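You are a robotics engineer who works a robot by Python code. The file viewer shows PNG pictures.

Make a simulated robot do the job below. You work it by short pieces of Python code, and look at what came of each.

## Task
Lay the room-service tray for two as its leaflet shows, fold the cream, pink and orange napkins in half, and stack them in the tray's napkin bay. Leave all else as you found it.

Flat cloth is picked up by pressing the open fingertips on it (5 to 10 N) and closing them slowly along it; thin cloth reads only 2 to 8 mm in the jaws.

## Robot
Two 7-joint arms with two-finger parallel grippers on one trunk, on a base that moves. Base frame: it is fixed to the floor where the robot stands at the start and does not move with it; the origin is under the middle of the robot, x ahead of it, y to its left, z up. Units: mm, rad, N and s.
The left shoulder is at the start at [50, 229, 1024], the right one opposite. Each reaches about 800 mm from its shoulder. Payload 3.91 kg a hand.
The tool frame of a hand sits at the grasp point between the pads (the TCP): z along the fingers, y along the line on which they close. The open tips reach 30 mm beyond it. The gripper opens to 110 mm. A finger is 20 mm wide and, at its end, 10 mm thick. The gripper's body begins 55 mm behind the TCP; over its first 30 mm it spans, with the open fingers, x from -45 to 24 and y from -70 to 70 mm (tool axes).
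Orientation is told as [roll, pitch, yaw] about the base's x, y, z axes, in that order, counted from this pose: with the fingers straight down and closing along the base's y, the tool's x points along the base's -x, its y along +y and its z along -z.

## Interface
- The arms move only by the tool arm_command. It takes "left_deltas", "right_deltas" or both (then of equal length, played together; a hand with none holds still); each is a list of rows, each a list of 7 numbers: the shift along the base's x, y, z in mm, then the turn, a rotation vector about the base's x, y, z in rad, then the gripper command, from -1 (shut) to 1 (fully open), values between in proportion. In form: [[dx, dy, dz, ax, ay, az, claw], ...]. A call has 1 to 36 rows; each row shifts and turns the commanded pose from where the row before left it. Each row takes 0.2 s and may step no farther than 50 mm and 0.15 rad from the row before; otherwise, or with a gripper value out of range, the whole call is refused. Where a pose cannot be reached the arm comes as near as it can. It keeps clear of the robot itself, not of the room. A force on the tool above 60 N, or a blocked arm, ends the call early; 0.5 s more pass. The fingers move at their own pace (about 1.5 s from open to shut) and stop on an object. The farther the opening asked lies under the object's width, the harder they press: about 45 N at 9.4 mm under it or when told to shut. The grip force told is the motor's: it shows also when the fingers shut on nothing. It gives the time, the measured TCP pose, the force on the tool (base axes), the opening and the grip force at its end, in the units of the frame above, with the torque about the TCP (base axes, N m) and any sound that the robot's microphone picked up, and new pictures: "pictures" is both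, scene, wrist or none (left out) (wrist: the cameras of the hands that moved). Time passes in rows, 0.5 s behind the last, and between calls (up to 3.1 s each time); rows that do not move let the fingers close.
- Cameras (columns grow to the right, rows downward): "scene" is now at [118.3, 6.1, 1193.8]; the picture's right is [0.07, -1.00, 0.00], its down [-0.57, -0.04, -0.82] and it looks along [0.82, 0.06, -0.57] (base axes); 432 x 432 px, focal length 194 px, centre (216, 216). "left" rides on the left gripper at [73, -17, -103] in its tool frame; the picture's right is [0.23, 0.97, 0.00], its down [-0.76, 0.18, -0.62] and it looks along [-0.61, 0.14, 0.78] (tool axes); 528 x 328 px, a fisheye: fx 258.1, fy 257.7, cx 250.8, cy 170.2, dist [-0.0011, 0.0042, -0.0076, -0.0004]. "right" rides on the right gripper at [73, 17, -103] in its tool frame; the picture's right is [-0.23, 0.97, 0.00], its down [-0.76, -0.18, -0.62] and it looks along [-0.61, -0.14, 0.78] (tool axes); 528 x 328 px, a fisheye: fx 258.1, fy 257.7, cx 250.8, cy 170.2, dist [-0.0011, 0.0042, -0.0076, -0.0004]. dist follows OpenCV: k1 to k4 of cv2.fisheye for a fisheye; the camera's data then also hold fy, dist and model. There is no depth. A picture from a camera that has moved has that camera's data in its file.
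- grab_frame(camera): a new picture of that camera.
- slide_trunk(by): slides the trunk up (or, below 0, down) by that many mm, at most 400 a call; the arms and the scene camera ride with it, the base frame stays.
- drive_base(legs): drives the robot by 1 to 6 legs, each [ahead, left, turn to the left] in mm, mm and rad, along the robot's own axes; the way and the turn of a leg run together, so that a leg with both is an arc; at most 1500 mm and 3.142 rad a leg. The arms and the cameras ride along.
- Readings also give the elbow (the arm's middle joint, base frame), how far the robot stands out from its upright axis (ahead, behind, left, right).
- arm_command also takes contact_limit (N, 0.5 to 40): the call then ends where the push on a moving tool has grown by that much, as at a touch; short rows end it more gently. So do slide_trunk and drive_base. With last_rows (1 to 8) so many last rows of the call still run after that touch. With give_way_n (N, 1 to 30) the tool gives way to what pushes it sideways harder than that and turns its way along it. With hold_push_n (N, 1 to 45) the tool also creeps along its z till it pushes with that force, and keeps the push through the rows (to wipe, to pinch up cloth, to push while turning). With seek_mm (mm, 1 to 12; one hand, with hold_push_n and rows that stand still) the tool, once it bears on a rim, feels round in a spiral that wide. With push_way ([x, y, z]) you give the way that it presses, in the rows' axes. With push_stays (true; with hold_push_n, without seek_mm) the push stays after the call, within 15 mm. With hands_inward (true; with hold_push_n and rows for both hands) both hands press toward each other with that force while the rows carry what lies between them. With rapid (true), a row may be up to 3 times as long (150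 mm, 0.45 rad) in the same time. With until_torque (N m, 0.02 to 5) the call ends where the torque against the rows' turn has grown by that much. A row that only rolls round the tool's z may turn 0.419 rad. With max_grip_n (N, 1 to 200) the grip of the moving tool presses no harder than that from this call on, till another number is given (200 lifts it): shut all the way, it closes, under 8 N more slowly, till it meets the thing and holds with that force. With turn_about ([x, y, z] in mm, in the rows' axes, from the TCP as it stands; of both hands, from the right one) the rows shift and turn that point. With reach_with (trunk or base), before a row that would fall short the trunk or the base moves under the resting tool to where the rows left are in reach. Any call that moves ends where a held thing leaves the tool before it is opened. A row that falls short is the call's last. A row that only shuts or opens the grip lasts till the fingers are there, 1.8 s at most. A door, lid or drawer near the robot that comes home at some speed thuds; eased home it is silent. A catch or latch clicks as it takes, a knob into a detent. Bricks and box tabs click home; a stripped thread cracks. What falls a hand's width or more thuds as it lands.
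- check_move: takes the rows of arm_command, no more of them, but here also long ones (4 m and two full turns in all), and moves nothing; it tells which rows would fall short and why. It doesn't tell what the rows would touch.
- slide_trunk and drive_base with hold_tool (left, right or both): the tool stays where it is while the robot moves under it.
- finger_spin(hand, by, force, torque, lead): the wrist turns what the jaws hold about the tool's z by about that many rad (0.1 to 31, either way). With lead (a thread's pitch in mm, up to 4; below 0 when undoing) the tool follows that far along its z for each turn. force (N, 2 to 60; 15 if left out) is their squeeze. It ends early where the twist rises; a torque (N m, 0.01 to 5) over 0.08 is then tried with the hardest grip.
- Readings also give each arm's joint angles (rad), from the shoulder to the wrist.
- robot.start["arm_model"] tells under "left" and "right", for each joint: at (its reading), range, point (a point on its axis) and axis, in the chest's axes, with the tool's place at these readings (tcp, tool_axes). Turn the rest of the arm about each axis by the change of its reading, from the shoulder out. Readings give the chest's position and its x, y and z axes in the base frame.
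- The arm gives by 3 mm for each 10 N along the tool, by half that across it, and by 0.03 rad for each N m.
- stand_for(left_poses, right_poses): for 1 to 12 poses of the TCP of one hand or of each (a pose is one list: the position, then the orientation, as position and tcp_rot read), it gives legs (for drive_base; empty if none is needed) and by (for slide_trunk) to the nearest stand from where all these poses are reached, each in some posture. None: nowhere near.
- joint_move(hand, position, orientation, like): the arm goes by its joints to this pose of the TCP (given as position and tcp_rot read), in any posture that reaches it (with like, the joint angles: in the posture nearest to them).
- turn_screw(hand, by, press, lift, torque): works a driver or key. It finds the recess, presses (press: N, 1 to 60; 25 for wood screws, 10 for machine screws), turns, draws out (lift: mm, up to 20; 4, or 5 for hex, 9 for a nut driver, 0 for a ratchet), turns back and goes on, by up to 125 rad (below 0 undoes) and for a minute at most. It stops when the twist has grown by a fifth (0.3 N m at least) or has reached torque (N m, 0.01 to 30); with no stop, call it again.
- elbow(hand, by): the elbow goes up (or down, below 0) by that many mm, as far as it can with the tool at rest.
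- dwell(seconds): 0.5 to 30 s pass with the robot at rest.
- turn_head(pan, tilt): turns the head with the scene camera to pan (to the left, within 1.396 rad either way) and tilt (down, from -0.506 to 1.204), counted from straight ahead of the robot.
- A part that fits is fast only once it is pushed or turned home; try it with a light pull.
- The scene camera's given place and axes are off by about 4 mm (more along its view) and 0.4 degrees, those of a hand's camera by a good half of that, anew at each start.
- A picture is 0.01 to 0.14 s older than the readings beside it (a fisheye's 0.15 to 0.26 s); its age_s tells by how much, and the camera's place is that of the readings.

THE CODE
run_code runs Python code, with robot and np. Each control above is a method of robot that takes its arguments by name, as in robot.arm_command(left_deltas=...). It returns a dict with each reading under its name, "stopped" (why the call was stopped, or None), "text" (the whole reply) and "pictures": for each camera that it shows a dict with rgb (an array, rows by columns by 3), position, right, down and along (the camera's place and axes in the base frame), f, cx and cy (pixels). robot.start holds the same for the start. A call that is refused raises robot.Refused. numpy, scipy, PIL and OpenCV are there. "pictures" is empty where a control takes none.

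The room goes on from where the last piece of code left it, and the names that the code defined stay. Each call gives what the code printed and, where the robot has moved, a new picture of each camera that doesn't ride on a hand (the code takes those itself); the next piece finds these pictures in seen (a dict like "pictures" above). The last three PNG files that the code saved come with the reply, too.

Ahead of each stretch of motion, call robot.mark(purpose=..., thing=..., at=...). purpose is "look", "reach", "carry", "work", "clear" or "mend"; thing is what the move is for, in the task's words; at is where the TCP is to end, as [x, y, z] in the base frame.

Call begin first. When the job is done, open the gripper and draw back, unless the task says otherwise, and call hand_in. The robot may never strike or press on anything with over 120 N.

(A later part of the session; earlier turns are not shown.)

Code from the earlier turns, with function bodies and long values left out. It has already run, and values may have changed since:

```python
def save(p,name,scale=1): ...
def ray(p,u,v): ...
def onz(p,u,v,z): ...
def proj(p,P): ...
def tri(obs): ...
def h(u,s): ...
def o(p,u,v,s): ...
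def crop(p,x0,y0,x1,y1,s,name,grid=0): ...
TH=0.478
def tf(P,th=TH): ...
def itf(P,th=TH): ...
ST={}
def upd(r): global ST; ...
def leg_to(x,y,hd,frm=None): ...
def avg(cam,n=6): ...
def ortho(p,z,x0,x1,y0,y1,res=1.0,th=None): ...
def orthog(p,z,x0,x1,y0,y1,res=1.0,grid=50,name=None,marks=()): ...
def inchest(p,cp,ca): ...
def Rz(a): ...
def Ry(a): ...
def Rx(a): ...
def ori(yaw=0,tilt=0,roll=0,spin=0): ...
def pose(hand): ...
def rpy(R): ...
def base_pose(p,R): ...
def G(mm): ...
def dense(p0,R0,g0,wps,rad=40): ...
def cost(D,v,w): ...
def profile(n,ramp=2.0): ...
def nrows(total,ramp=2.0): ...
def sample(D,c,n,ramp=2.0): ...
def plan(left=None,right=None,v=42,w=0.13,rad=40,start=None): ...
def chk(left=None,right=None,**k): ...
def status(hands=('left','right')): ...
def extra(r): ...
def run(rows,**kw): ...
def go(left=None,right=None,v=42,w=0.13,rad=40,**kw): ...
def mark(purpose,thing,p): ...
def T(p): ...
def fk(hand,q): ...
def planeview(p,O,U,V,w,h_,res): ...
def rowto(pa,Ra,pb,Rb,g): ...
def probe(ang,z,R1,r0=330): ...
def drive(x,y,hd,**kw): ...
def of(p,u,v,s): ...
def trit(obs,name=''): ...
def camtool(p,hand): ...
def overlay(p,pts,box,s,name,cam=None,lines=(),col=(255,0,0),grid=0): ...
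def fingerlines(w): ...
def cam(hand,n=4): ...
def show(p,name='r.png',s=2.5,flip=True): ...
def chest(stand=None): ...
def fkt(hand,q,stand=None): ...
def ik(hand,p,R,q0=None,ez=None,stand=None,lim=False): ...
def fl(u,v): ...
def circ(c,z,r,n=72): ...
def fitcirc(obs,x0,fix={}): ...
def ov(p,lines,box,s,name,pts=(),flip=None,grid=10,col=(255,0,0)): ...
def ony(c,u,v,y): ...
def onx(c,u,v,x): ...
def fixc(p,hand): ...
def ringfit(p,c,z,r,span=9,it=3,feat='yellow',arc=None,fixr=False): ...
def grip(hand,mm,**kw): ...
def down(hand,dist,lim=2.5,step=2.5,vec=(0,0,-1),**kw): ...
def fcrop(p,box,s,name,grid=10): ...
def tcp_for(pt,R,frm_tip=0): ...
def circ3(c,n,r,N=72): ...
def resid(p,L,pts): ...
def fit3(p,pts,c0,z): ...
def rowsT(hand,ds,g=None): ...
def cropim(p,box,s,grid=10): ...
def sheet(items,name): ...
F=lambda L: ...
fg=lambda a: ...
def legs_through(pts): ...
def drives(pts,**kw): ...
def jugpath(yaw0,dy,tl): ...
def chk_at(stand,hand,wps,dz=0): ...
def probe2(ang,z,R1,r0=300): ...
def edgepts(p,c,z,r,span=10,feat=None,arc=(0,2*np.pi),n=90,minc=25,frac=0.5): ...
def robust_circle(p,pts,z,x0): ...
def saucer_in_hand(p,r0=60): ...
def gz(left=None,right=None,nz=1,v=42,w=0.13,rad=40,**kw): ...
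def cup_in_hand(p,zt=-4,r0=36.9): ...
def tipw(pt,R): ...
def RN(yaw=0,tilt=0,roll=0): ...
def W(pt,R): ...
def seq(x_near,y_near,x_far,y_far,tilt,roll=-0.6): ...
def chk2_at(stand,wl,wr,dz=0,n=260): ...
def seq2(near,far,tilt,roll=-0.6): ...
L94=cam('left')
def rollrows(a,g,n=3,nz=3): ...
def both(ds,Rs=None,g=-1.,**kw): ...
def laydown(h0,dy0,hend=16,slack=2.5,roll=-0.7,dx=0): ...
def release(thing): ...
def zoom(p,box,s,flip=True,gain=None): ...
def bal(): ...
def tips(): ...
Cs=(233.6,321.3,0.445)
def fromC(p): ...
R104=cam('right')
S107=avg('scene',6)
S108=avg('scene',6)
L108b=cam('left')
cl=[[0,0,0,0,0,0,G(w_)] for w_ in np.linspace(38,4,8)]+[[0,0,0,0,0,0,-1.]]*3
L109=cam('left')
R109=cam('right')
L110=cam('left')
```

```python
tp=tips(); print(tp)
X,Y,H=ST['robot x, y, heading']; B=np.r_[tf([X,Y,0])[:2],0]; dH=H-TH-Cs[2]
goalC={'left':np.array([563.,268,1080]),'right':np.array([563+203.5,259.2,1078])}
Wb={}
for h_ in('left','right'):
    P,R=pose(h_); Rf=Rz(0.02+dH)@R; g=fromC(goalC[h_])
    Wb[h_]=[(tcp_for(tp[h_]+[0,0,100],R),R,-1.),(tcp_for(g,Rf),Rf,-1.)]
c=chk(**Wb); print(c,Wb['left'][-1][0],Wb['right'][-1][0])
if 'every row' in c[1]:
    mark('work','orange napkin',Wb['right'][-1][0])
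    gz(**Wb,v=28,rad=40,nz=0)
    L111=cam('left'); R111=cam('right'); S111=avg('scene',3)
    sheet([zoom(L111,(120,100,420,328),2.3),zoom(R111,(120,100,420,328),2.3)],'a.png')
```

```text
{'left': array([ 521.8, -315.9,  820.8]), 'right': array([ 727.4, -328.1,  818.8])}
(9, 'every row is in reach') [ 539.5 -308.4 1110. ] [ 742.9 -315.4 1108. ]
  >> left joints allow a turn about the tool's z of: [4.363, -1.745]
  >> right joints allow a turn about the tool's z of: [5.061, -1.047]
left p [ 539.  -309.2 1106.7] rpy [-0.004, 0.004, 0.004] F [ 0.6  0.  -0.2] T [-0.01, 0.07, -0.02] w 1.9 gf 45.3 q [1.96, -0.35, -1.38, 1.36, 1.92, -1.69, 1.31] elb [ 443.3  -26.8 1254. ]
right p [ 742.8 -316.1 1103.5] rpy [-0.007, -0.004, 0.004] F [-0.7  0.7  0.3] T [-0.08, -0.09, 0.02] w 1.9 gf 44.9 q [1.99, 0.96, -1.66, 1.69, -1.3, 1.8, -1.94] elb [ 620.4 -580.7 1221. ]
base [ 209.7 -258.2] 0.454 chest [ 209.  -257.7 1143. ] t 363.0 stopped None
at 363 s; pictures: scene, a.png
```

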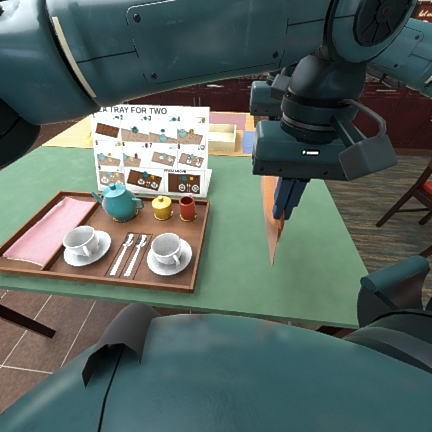

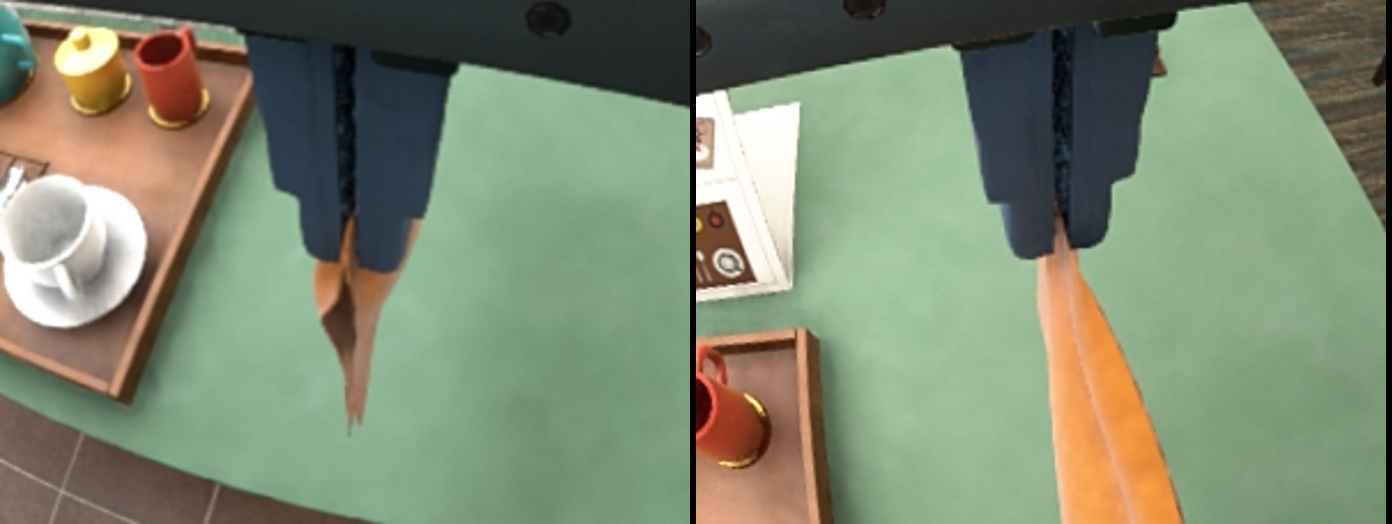

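```python
mark('carry','orange napkin',[767,365,868])
drive(*Cs)
L112=cam('left'); R112=cam('right'); print(tips())
sheet([zoom(L112,(120,100,420,328),2.3),zoom(R112,(120,100,420,328),2.3)],'a.png')
sheet([orthog(L112,824,480,700,200,420,res=0.4,grid=20),orthog(R112,822,660,880,190,410,res=0.4,grid=20)],'b.png')
```

```text
left p [ 564.   260.6 1106.4] rpy [-0.004, 0.002, -0.019] F [ 0.4 -0.  -0.1] T [-0.02, 0.05, -0.02] w 1.9 gf 45.4 q [1.96, -0.35, -1.38, 1.36, 1.92, -1.69, 1.31] elb [ 475.4  545.6 1253. ]
right p [ 767.6  248.6 1103. ] rpy [-0.005, -0.003, -0.021] F [-0.9  0.5  0.5] T [-0.05, -0.1, 0.03] w 1.9 gf 44.7 q [1.99, 0.96, -1.66, 1.69, -1.3, 1.8, -1.94] elb [ 639.9  -12.6 1221.1]
base [234.2 321.3] 0.428 chest [ 235.2  319.6 1143. ] t 368.1 stopped None
{'left': array([ 563.9,  260.5, 1076.4]), 'right': array([ 767.7,  248.4, 1073. ])}
at 369 s; pictures: scene, a.png, b.png
```

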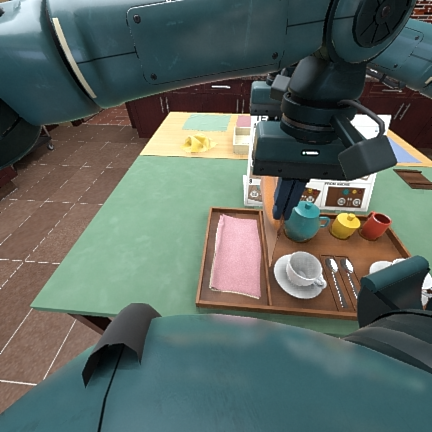

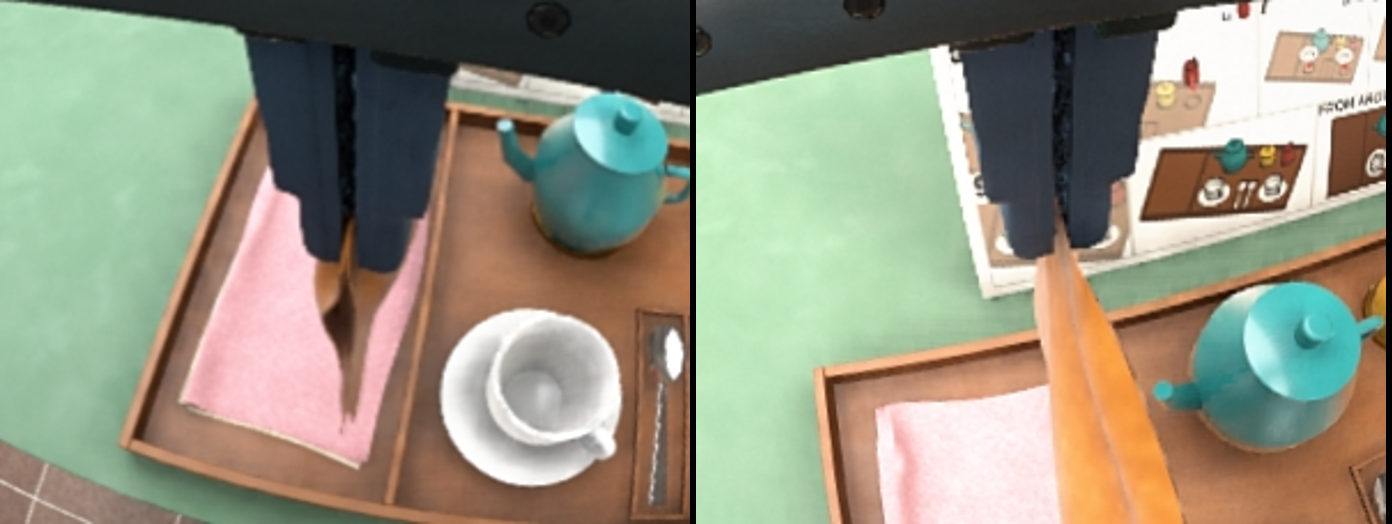

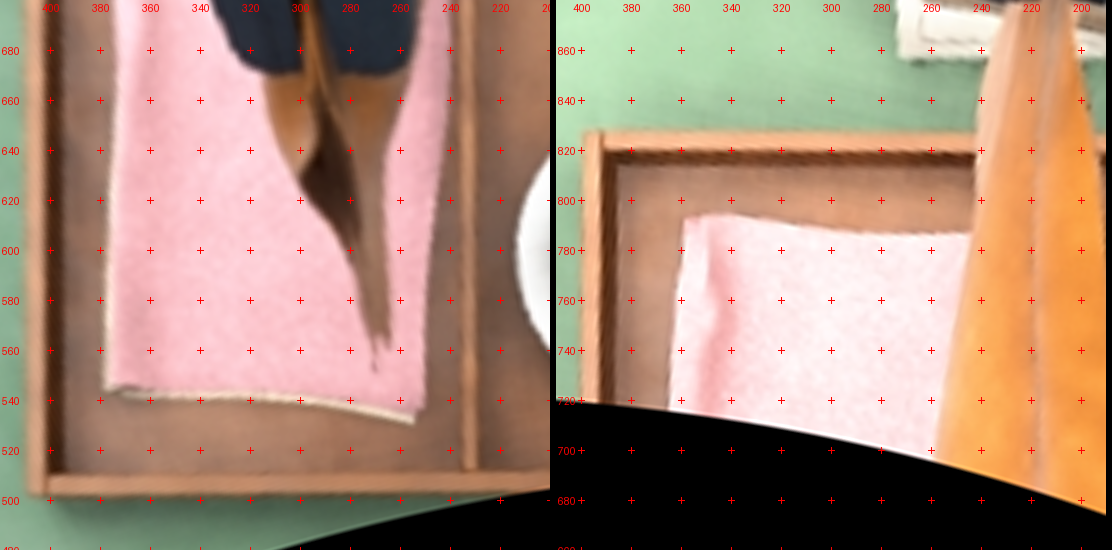

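```python
base_={'left':np.array([565.,264.5,824.]),'right':np.array([767.5,256.5,821.5])}
Wb={}
for h_ in('left','right'):
    R=Rz(0.018)@pose(h_)[1]; Wb[h_]=[]
    for dy,hh,f in((-2,170,0),(-6,116,.14),(10,101,.3),(55,64,.65),(92,26,1)):
        R2=Rx(-0.7*f)@R; Wb[h_].append((tcp_for(base_[h_]+[0,dy,hh],R2),R2,-1.))
c=chk(**Wb); print(c)
if 'every row' in c[1]:
    gz(**Wb,v=16,w=0.07,rad=12,nz=1)
    L113=cam('left'); R113=cam('right'); S113=avg('scene',4)
    sheet([zoom(L113,(120,100,420,328),2.3),zoom(R113,(120,100,420,328),2.3)],'a.png')
    orthog(S113,839,490,850,200,430,res=0.45,grid=20,name='c.png')
```

```text
(10, 'every row is in reach')
  >> left joints allow a turn about the tool's z of: [3.84, -2.094]
  >> right joints allow a turn about the tool's z of: [4.712, -1.047]
left p [565.  376.3 872.7] rpy [-0.705, 0.002, -0.002] F [-0.1 -0.8  0.3] T [0.17, -0.01, 0.01] w 1.9 gf 44.9 q [1.25, 0.37, -1.63, 1.83, 1.66, -0.9, 0.89] elb [ 402.2  750.1 1049. ]
right p [767.4 367.9 870.2] rpy [-0.701, -0.009, 0.002] F [0.  0.1 0.5] T [0.1, 0.06, 0.04] w 1.9 gf 45.2 q [1.54, 0.18, -1.99, 1.07, -1.58, 1.86, -1.83] elb [ 671.8  227.4 1125. ]
base [234.2 321.2] 0.428 chest [ 235.3  319.9 1143. ] t 373.1 stopped None
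at 373 s; pictures: scene, a.png, c.png
```

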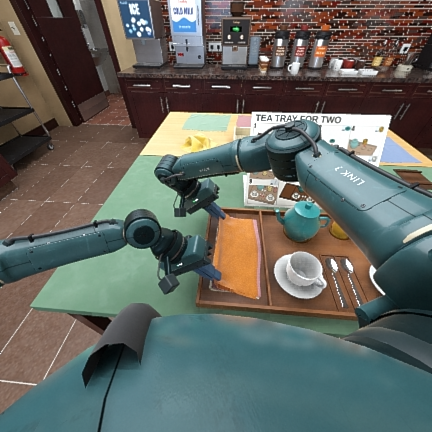

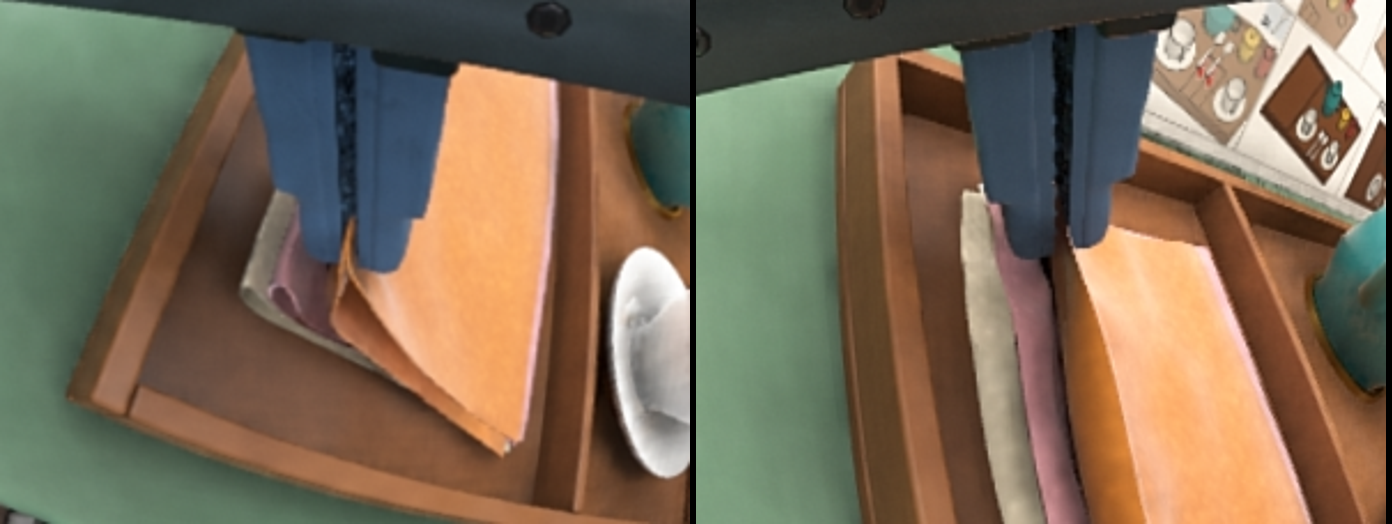

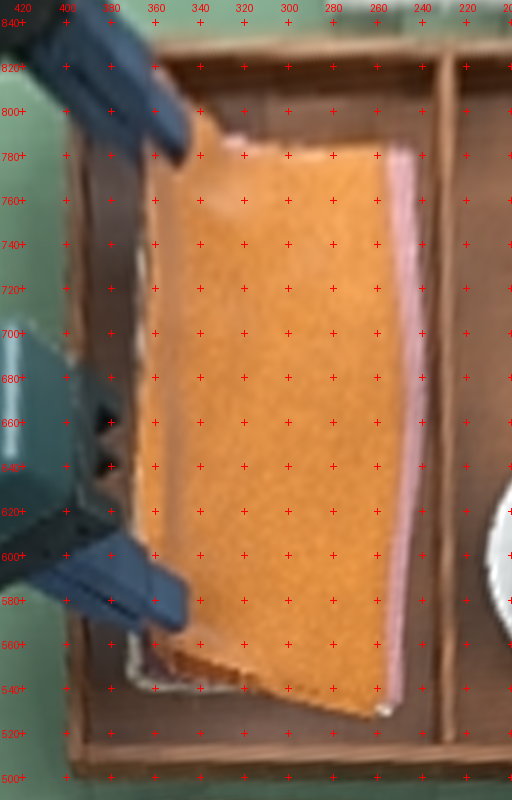

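```python
release('orange napkin')
L114=cam('left'); R114=cam('right'); S114=avg('scene',6)
sheet([zoom(L114,(150,100,450,328),2.3),zoom(R114,(150,100,450,328),2.3)],'a.png')
orthog(S114,840,490,850,200,430,res=0.45,grid=20,name='c.png')
```

```text
>> left joints allow a turn about the tool's z of: [3.84, -2.094]
  >> right joints allow a turn about the tool's z of: [4.712, -1.047]
left p [565.1 376.2 872.8] rpy [-0.705, 0.002, -0.002] F [ 0.  -0.8  0.5] T [0.14, 0.01, -0.01] w 13.0 gf 0.0 q [1.25, 0.36, -1.63, 1.83, 1.66, -0.9, 0.89] elb [ 402.2  750.1 1049. ]
right p [767.6 367.9 870.2] rpy [-0.704, 0.0, 0.002] F [-0.1  0.3  0.5] T [0.05, 0.04, 0.05] w 13.0 gf 0.1 q [1.54, 0.18, -1.99, 1.07, -1.57, 1.86, -1.84] elb [ 671.8  227.4 1125. ]
base [234.2 321.2] 0.428 chest [ 235.2  319.9 1143. ] t 374.1 stopped None
  >> left joints allow a turn about the tool's z of: [3.84, -2.793]
  >> right joints allow a turn about the tool's z of: [4.887, -1.047]
left p [565.  418.2 921. ] rpy [-0.705, 0.0, -0.002] F [ 0.3 -1.   0.5] T [0.15, 0.02, -0.02] w 20.5 gf 0.0 q [1.33, 0.49, -1.55, 1.9, 1.79, -0.98, 0.84] elb [ 382.6  779.4 1076.3]
right p [767.5 410.2 919. ] rpy [-0.704, 0.0, 0.002] F [-0.   0.4  0.3] T [0.01, 0.05, 0.04] w 19.8 gf 0.0 q [1.62, 0.04, -2.02, 0.92, -1.47, 1.93, -1.91] elb [ 656.2  266.9 1150.2]
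base [234.2 321.2] 0.428 chest [ 235.3  319.9 1142.6] t 376.7 stopped None
at 377 s; pictures: scene, a.png, c.png
```

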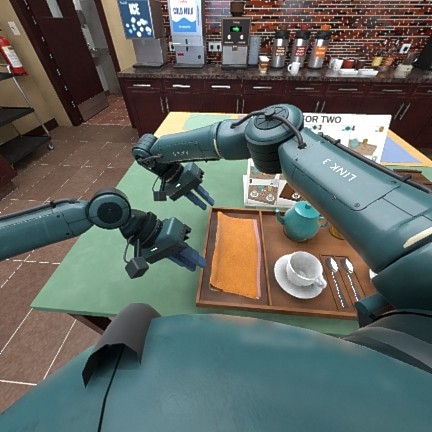

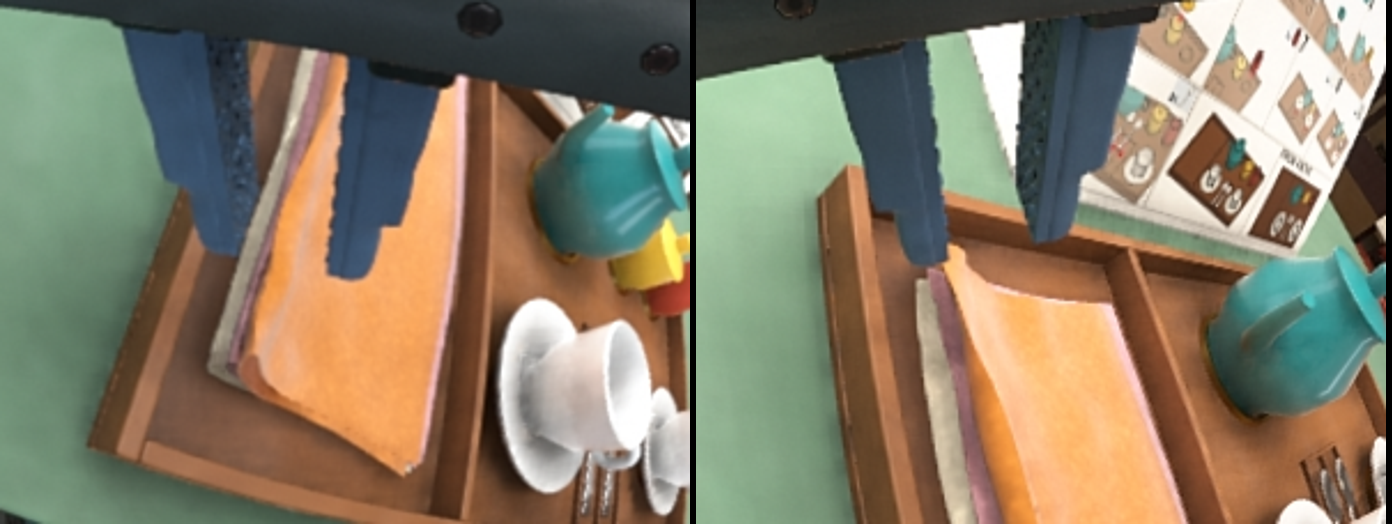

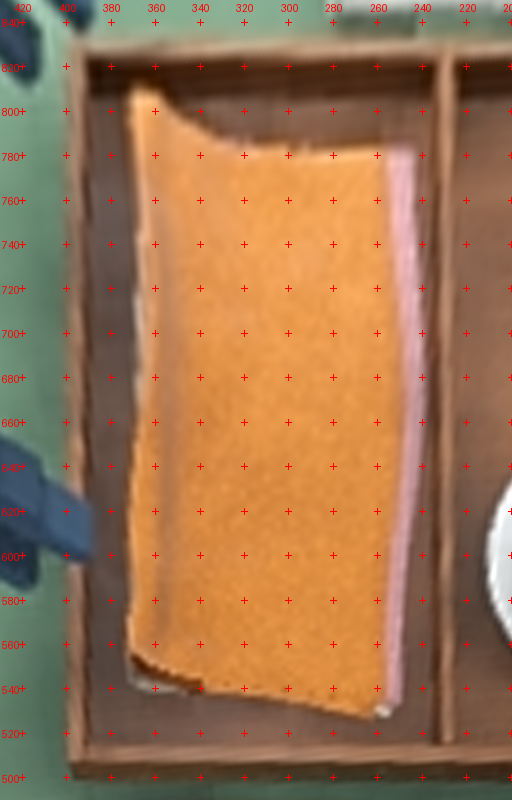

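```python
def tri2(obs):
    A=np.zeros((3,3)); b=np.zeros(3); rs=[]
    for p,q in obs:
        o_=tf(np.array(p['position'],float)); 
        if p.get('model')=='fisheye': d=onz(T(p),*fl(*q),800)-o_
        else: o_=o_-[0,0,7]; d=np.array(q,float)-[0,0,7]-o_
        d/=np.linalg.norm(d); M=np.eye(3)-np.outer(d,d); A+=M; b+=M@o_; rs.append((o_,M))
    X=np.linalg.solve(A,b); return X,[round(float(np.linalg.norm(M@(X-o_))),1) for o_,M in rs]
print('far top',tri2([(R114,(262.6,206.5)),(S114,(810,365,840))]))
print('far free corner',tri2([(R114,((1113-696)/2.3+150,304/2.3+100)),(S114,(783,255,840))]))
print('near top',tri2([(L114,(260.9,253)),(S114,(557,370,840))]))
print('near free corner',tri2([(L114,(403/2.3+150,474/2.3+100)),(S114,(526,262,840))]))
L114b=cam('left',8); R114b=cam('right',8)
sheet([zoom(L114b,(225,200,345,320),6),zoom(R114b,(230,190,350,310),6)],'a.png')
```

```text
far top (array([785.2, 363.7, 856.7]), [0.3, 0.3])
far free corner (array([778.1, 255.9, 839.1]), [0.7, 0.7])
near top (array([548.5, 369. , 849.4]), [0.8, 0.8])
near free corner (array([528.5, 260.9, 826.8]), [0.1, 0.1])
at 377 s; pictures: a.png
```

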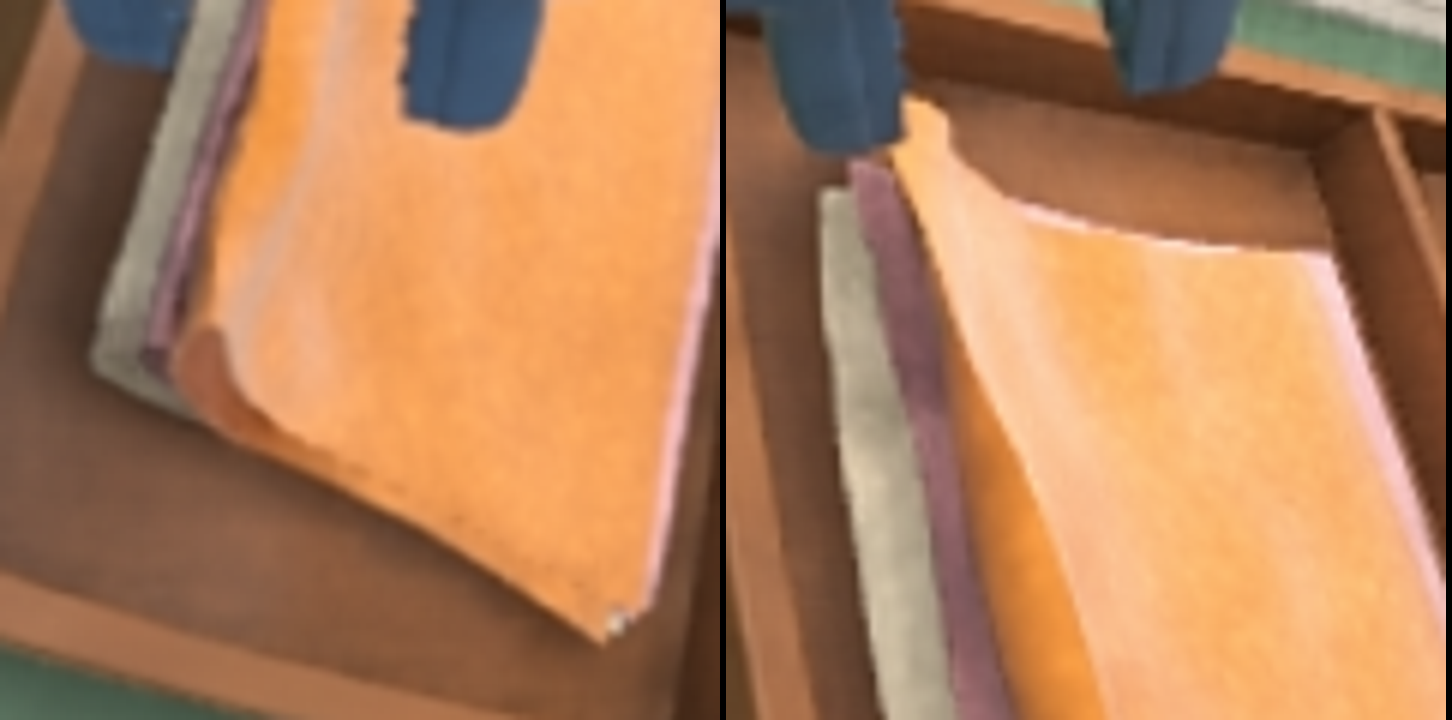

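```python
wl=[(np.array([520,500,1010.]),RN(0.1,0.05,-0.35),G(70)),(np.array([450,620,1060.]),ori(0.3,0.15),1.)]
wr=[(np.array([715,390,1040.]),RN(0.0,0.05,-0.35),G(70)),(np.array([560,70,1110.]),ori(0.1,0.15),1.)]
c=chk(left=wl,right=wr); print(c)
if 'every row' in c[1]:
    mark('clear','napkin stack',wr[-1][0])
    gz(left=wl,right=wr,v=38,rad=50,nz=1,max_grip_n=200)
    R115=cam('right',6); L115=cam('left',6); S115=avg('scene',6)
    show(R115,'a.png',2.4); show(L115,'b.png',2.4); cropim(S115,(170,100,432,330),4.5).save('c.png')
```

```text
(14, 'every row is in reach')
  >> left joints allow a turn about the tool's z of: [4.189, -1.745]
  >> right joints allow a turn about the tool's z of: [5.585, -0.873]
left p [ 450.6  619.7 1060.2] rpy [-0.004, -0.15, 0.301] F [ 0.7 -0.1 -0.2] T [0.01, 0.08, 0.0] w 108.6 gf 0.0 q [1.93, 0.99, -1.52, 2.37, 1.82, -1.62, 1.26] elb [ 239.8  847.6 1210. ]
right p [ 559.9   70.5 1109. ] rpy [-0.002, -0.15, 0.096] F [-0.4  0.5  0.5] T [-0.06, -0.05, 0.0] w 109.4 gf 0.2 q [1.7, 1.87, -0.87, 2.51, -1.02, 1.98, -2.06] elb [ 431.8 -172.9 1147. ]
base [234.3 321.1] 0.428 chest [ 235.4  319.9 1143.7] t 381.2 stopped None
at 381 s; pictures: scene, a.png, b.png, c.png
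```

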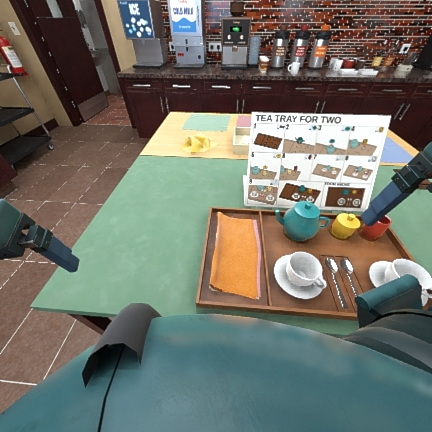

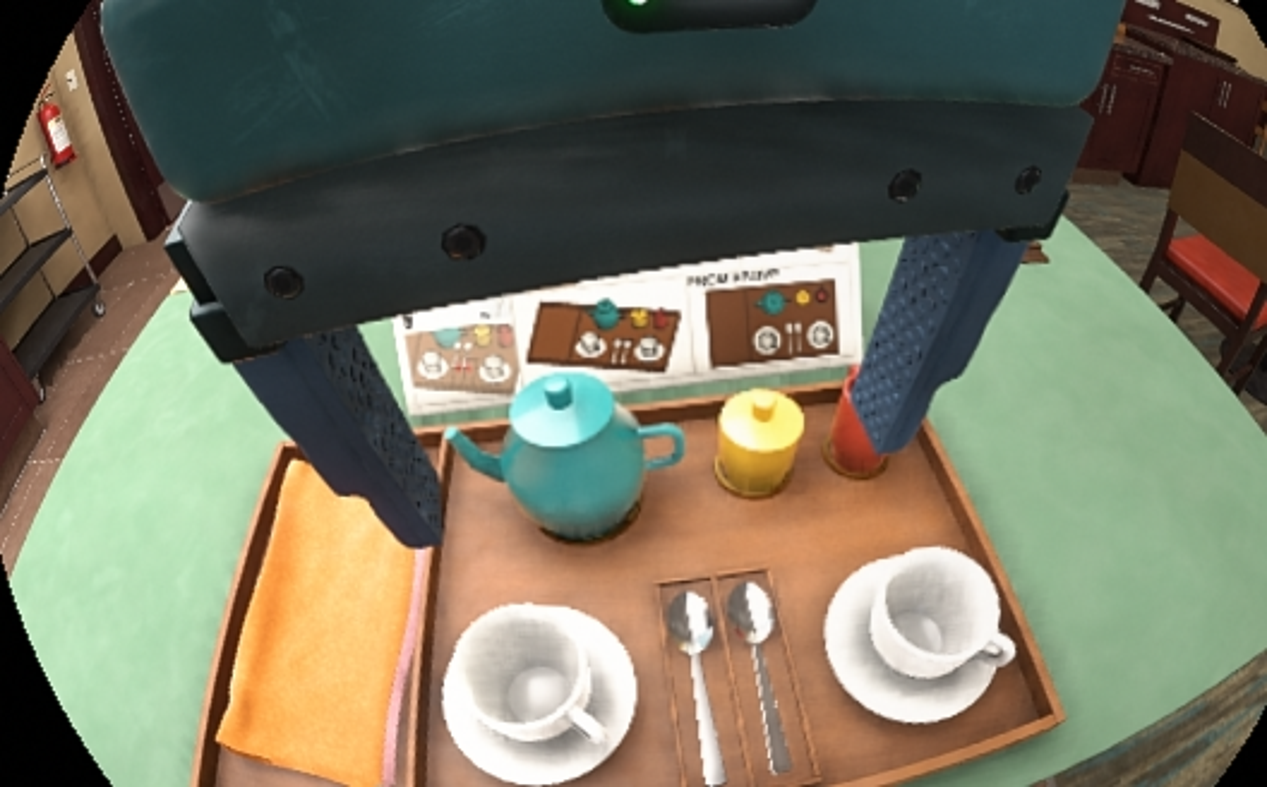

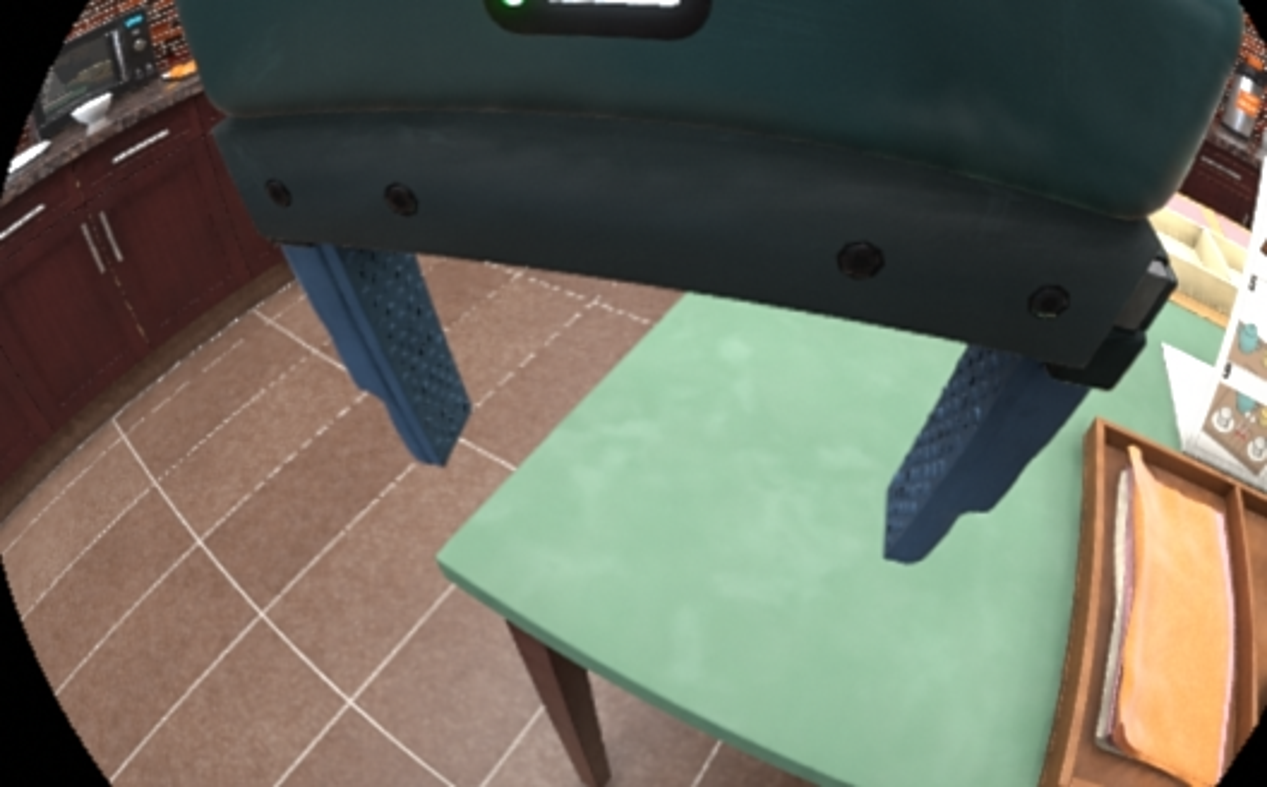

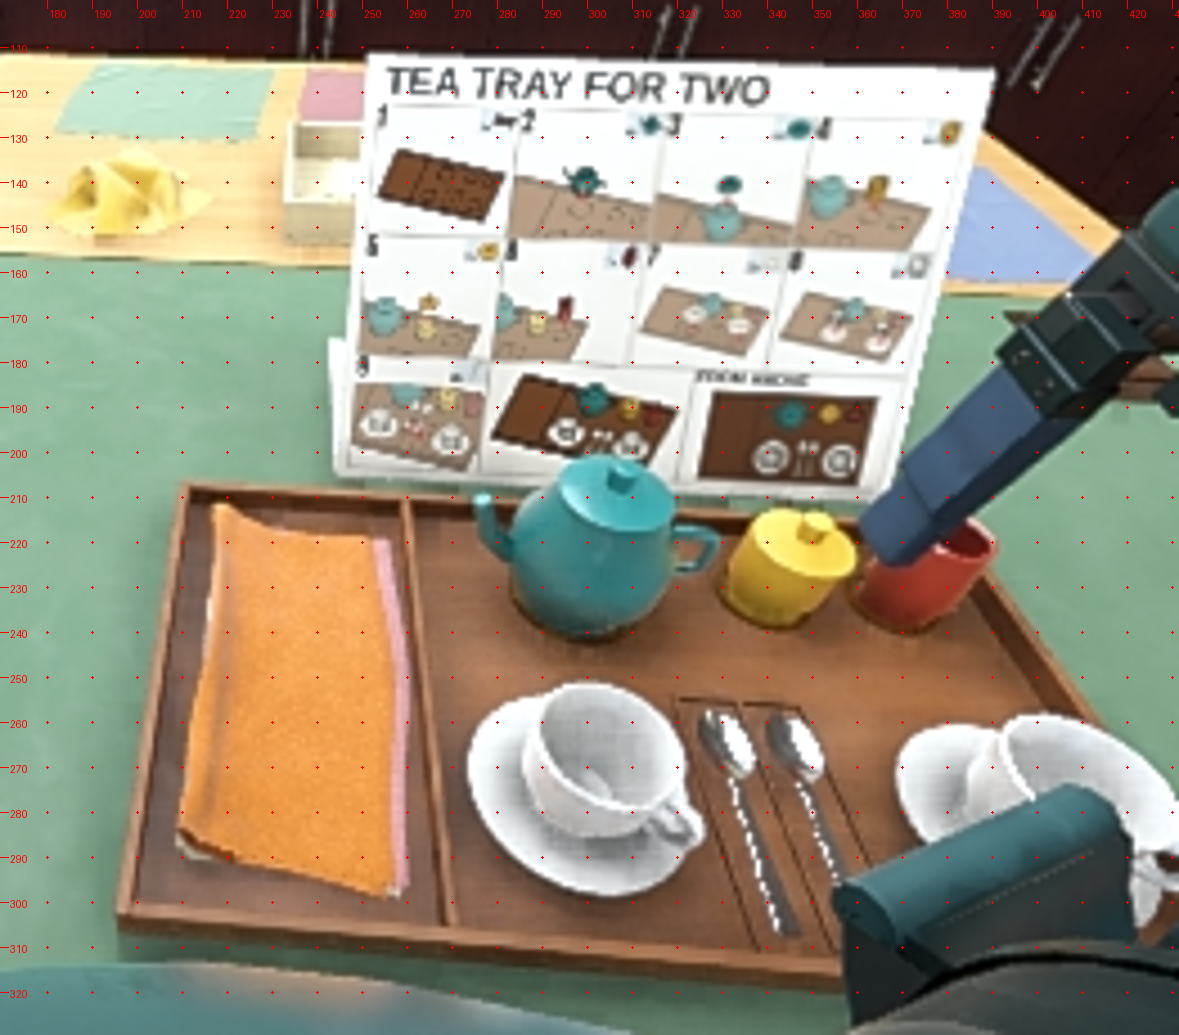

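```python
a=zoom(R104,(305,135,430,200),7); b=orthog(R115,850,490,850,-170,410,res=0.75,grid=100)
sheet([a],'a.png'); b.save('b.png')
for nm,c0 in(('L',(593,151)),('R',(592,-84))):
    e=edgepts(R115,c0,839,60,span=10); print(nm,robust_circle(R115,e,839,[*c0,60]))
```

```text
L (array([592.9, 148.2,  59.5]), 73, 0.28)
R (array([588.9, -88. ,  59.7]), 74, 0.25)
at 381 s; pictures: a.png, b.png
```

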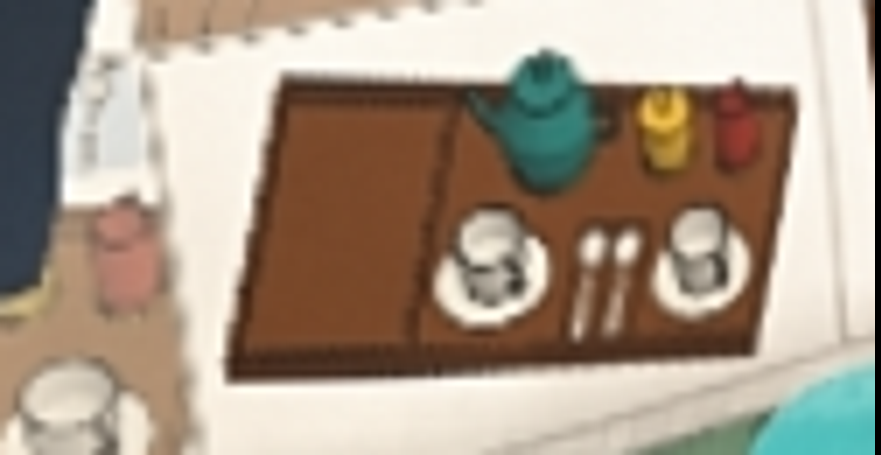

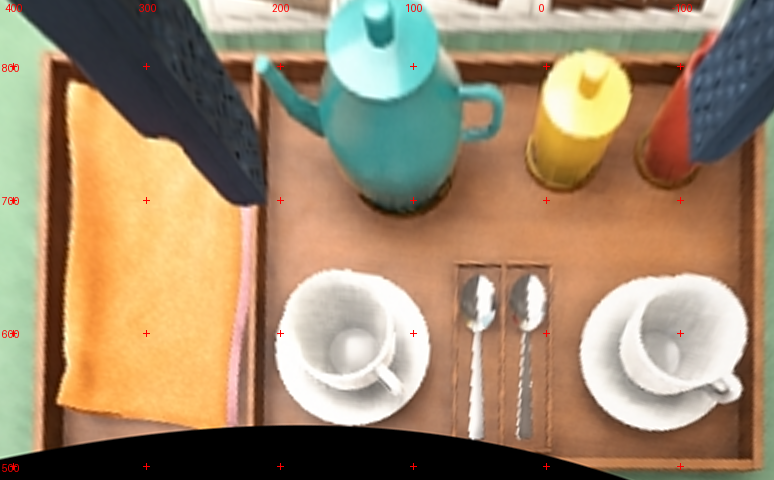

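Request:
hand_in()

```text
Handed in.
```

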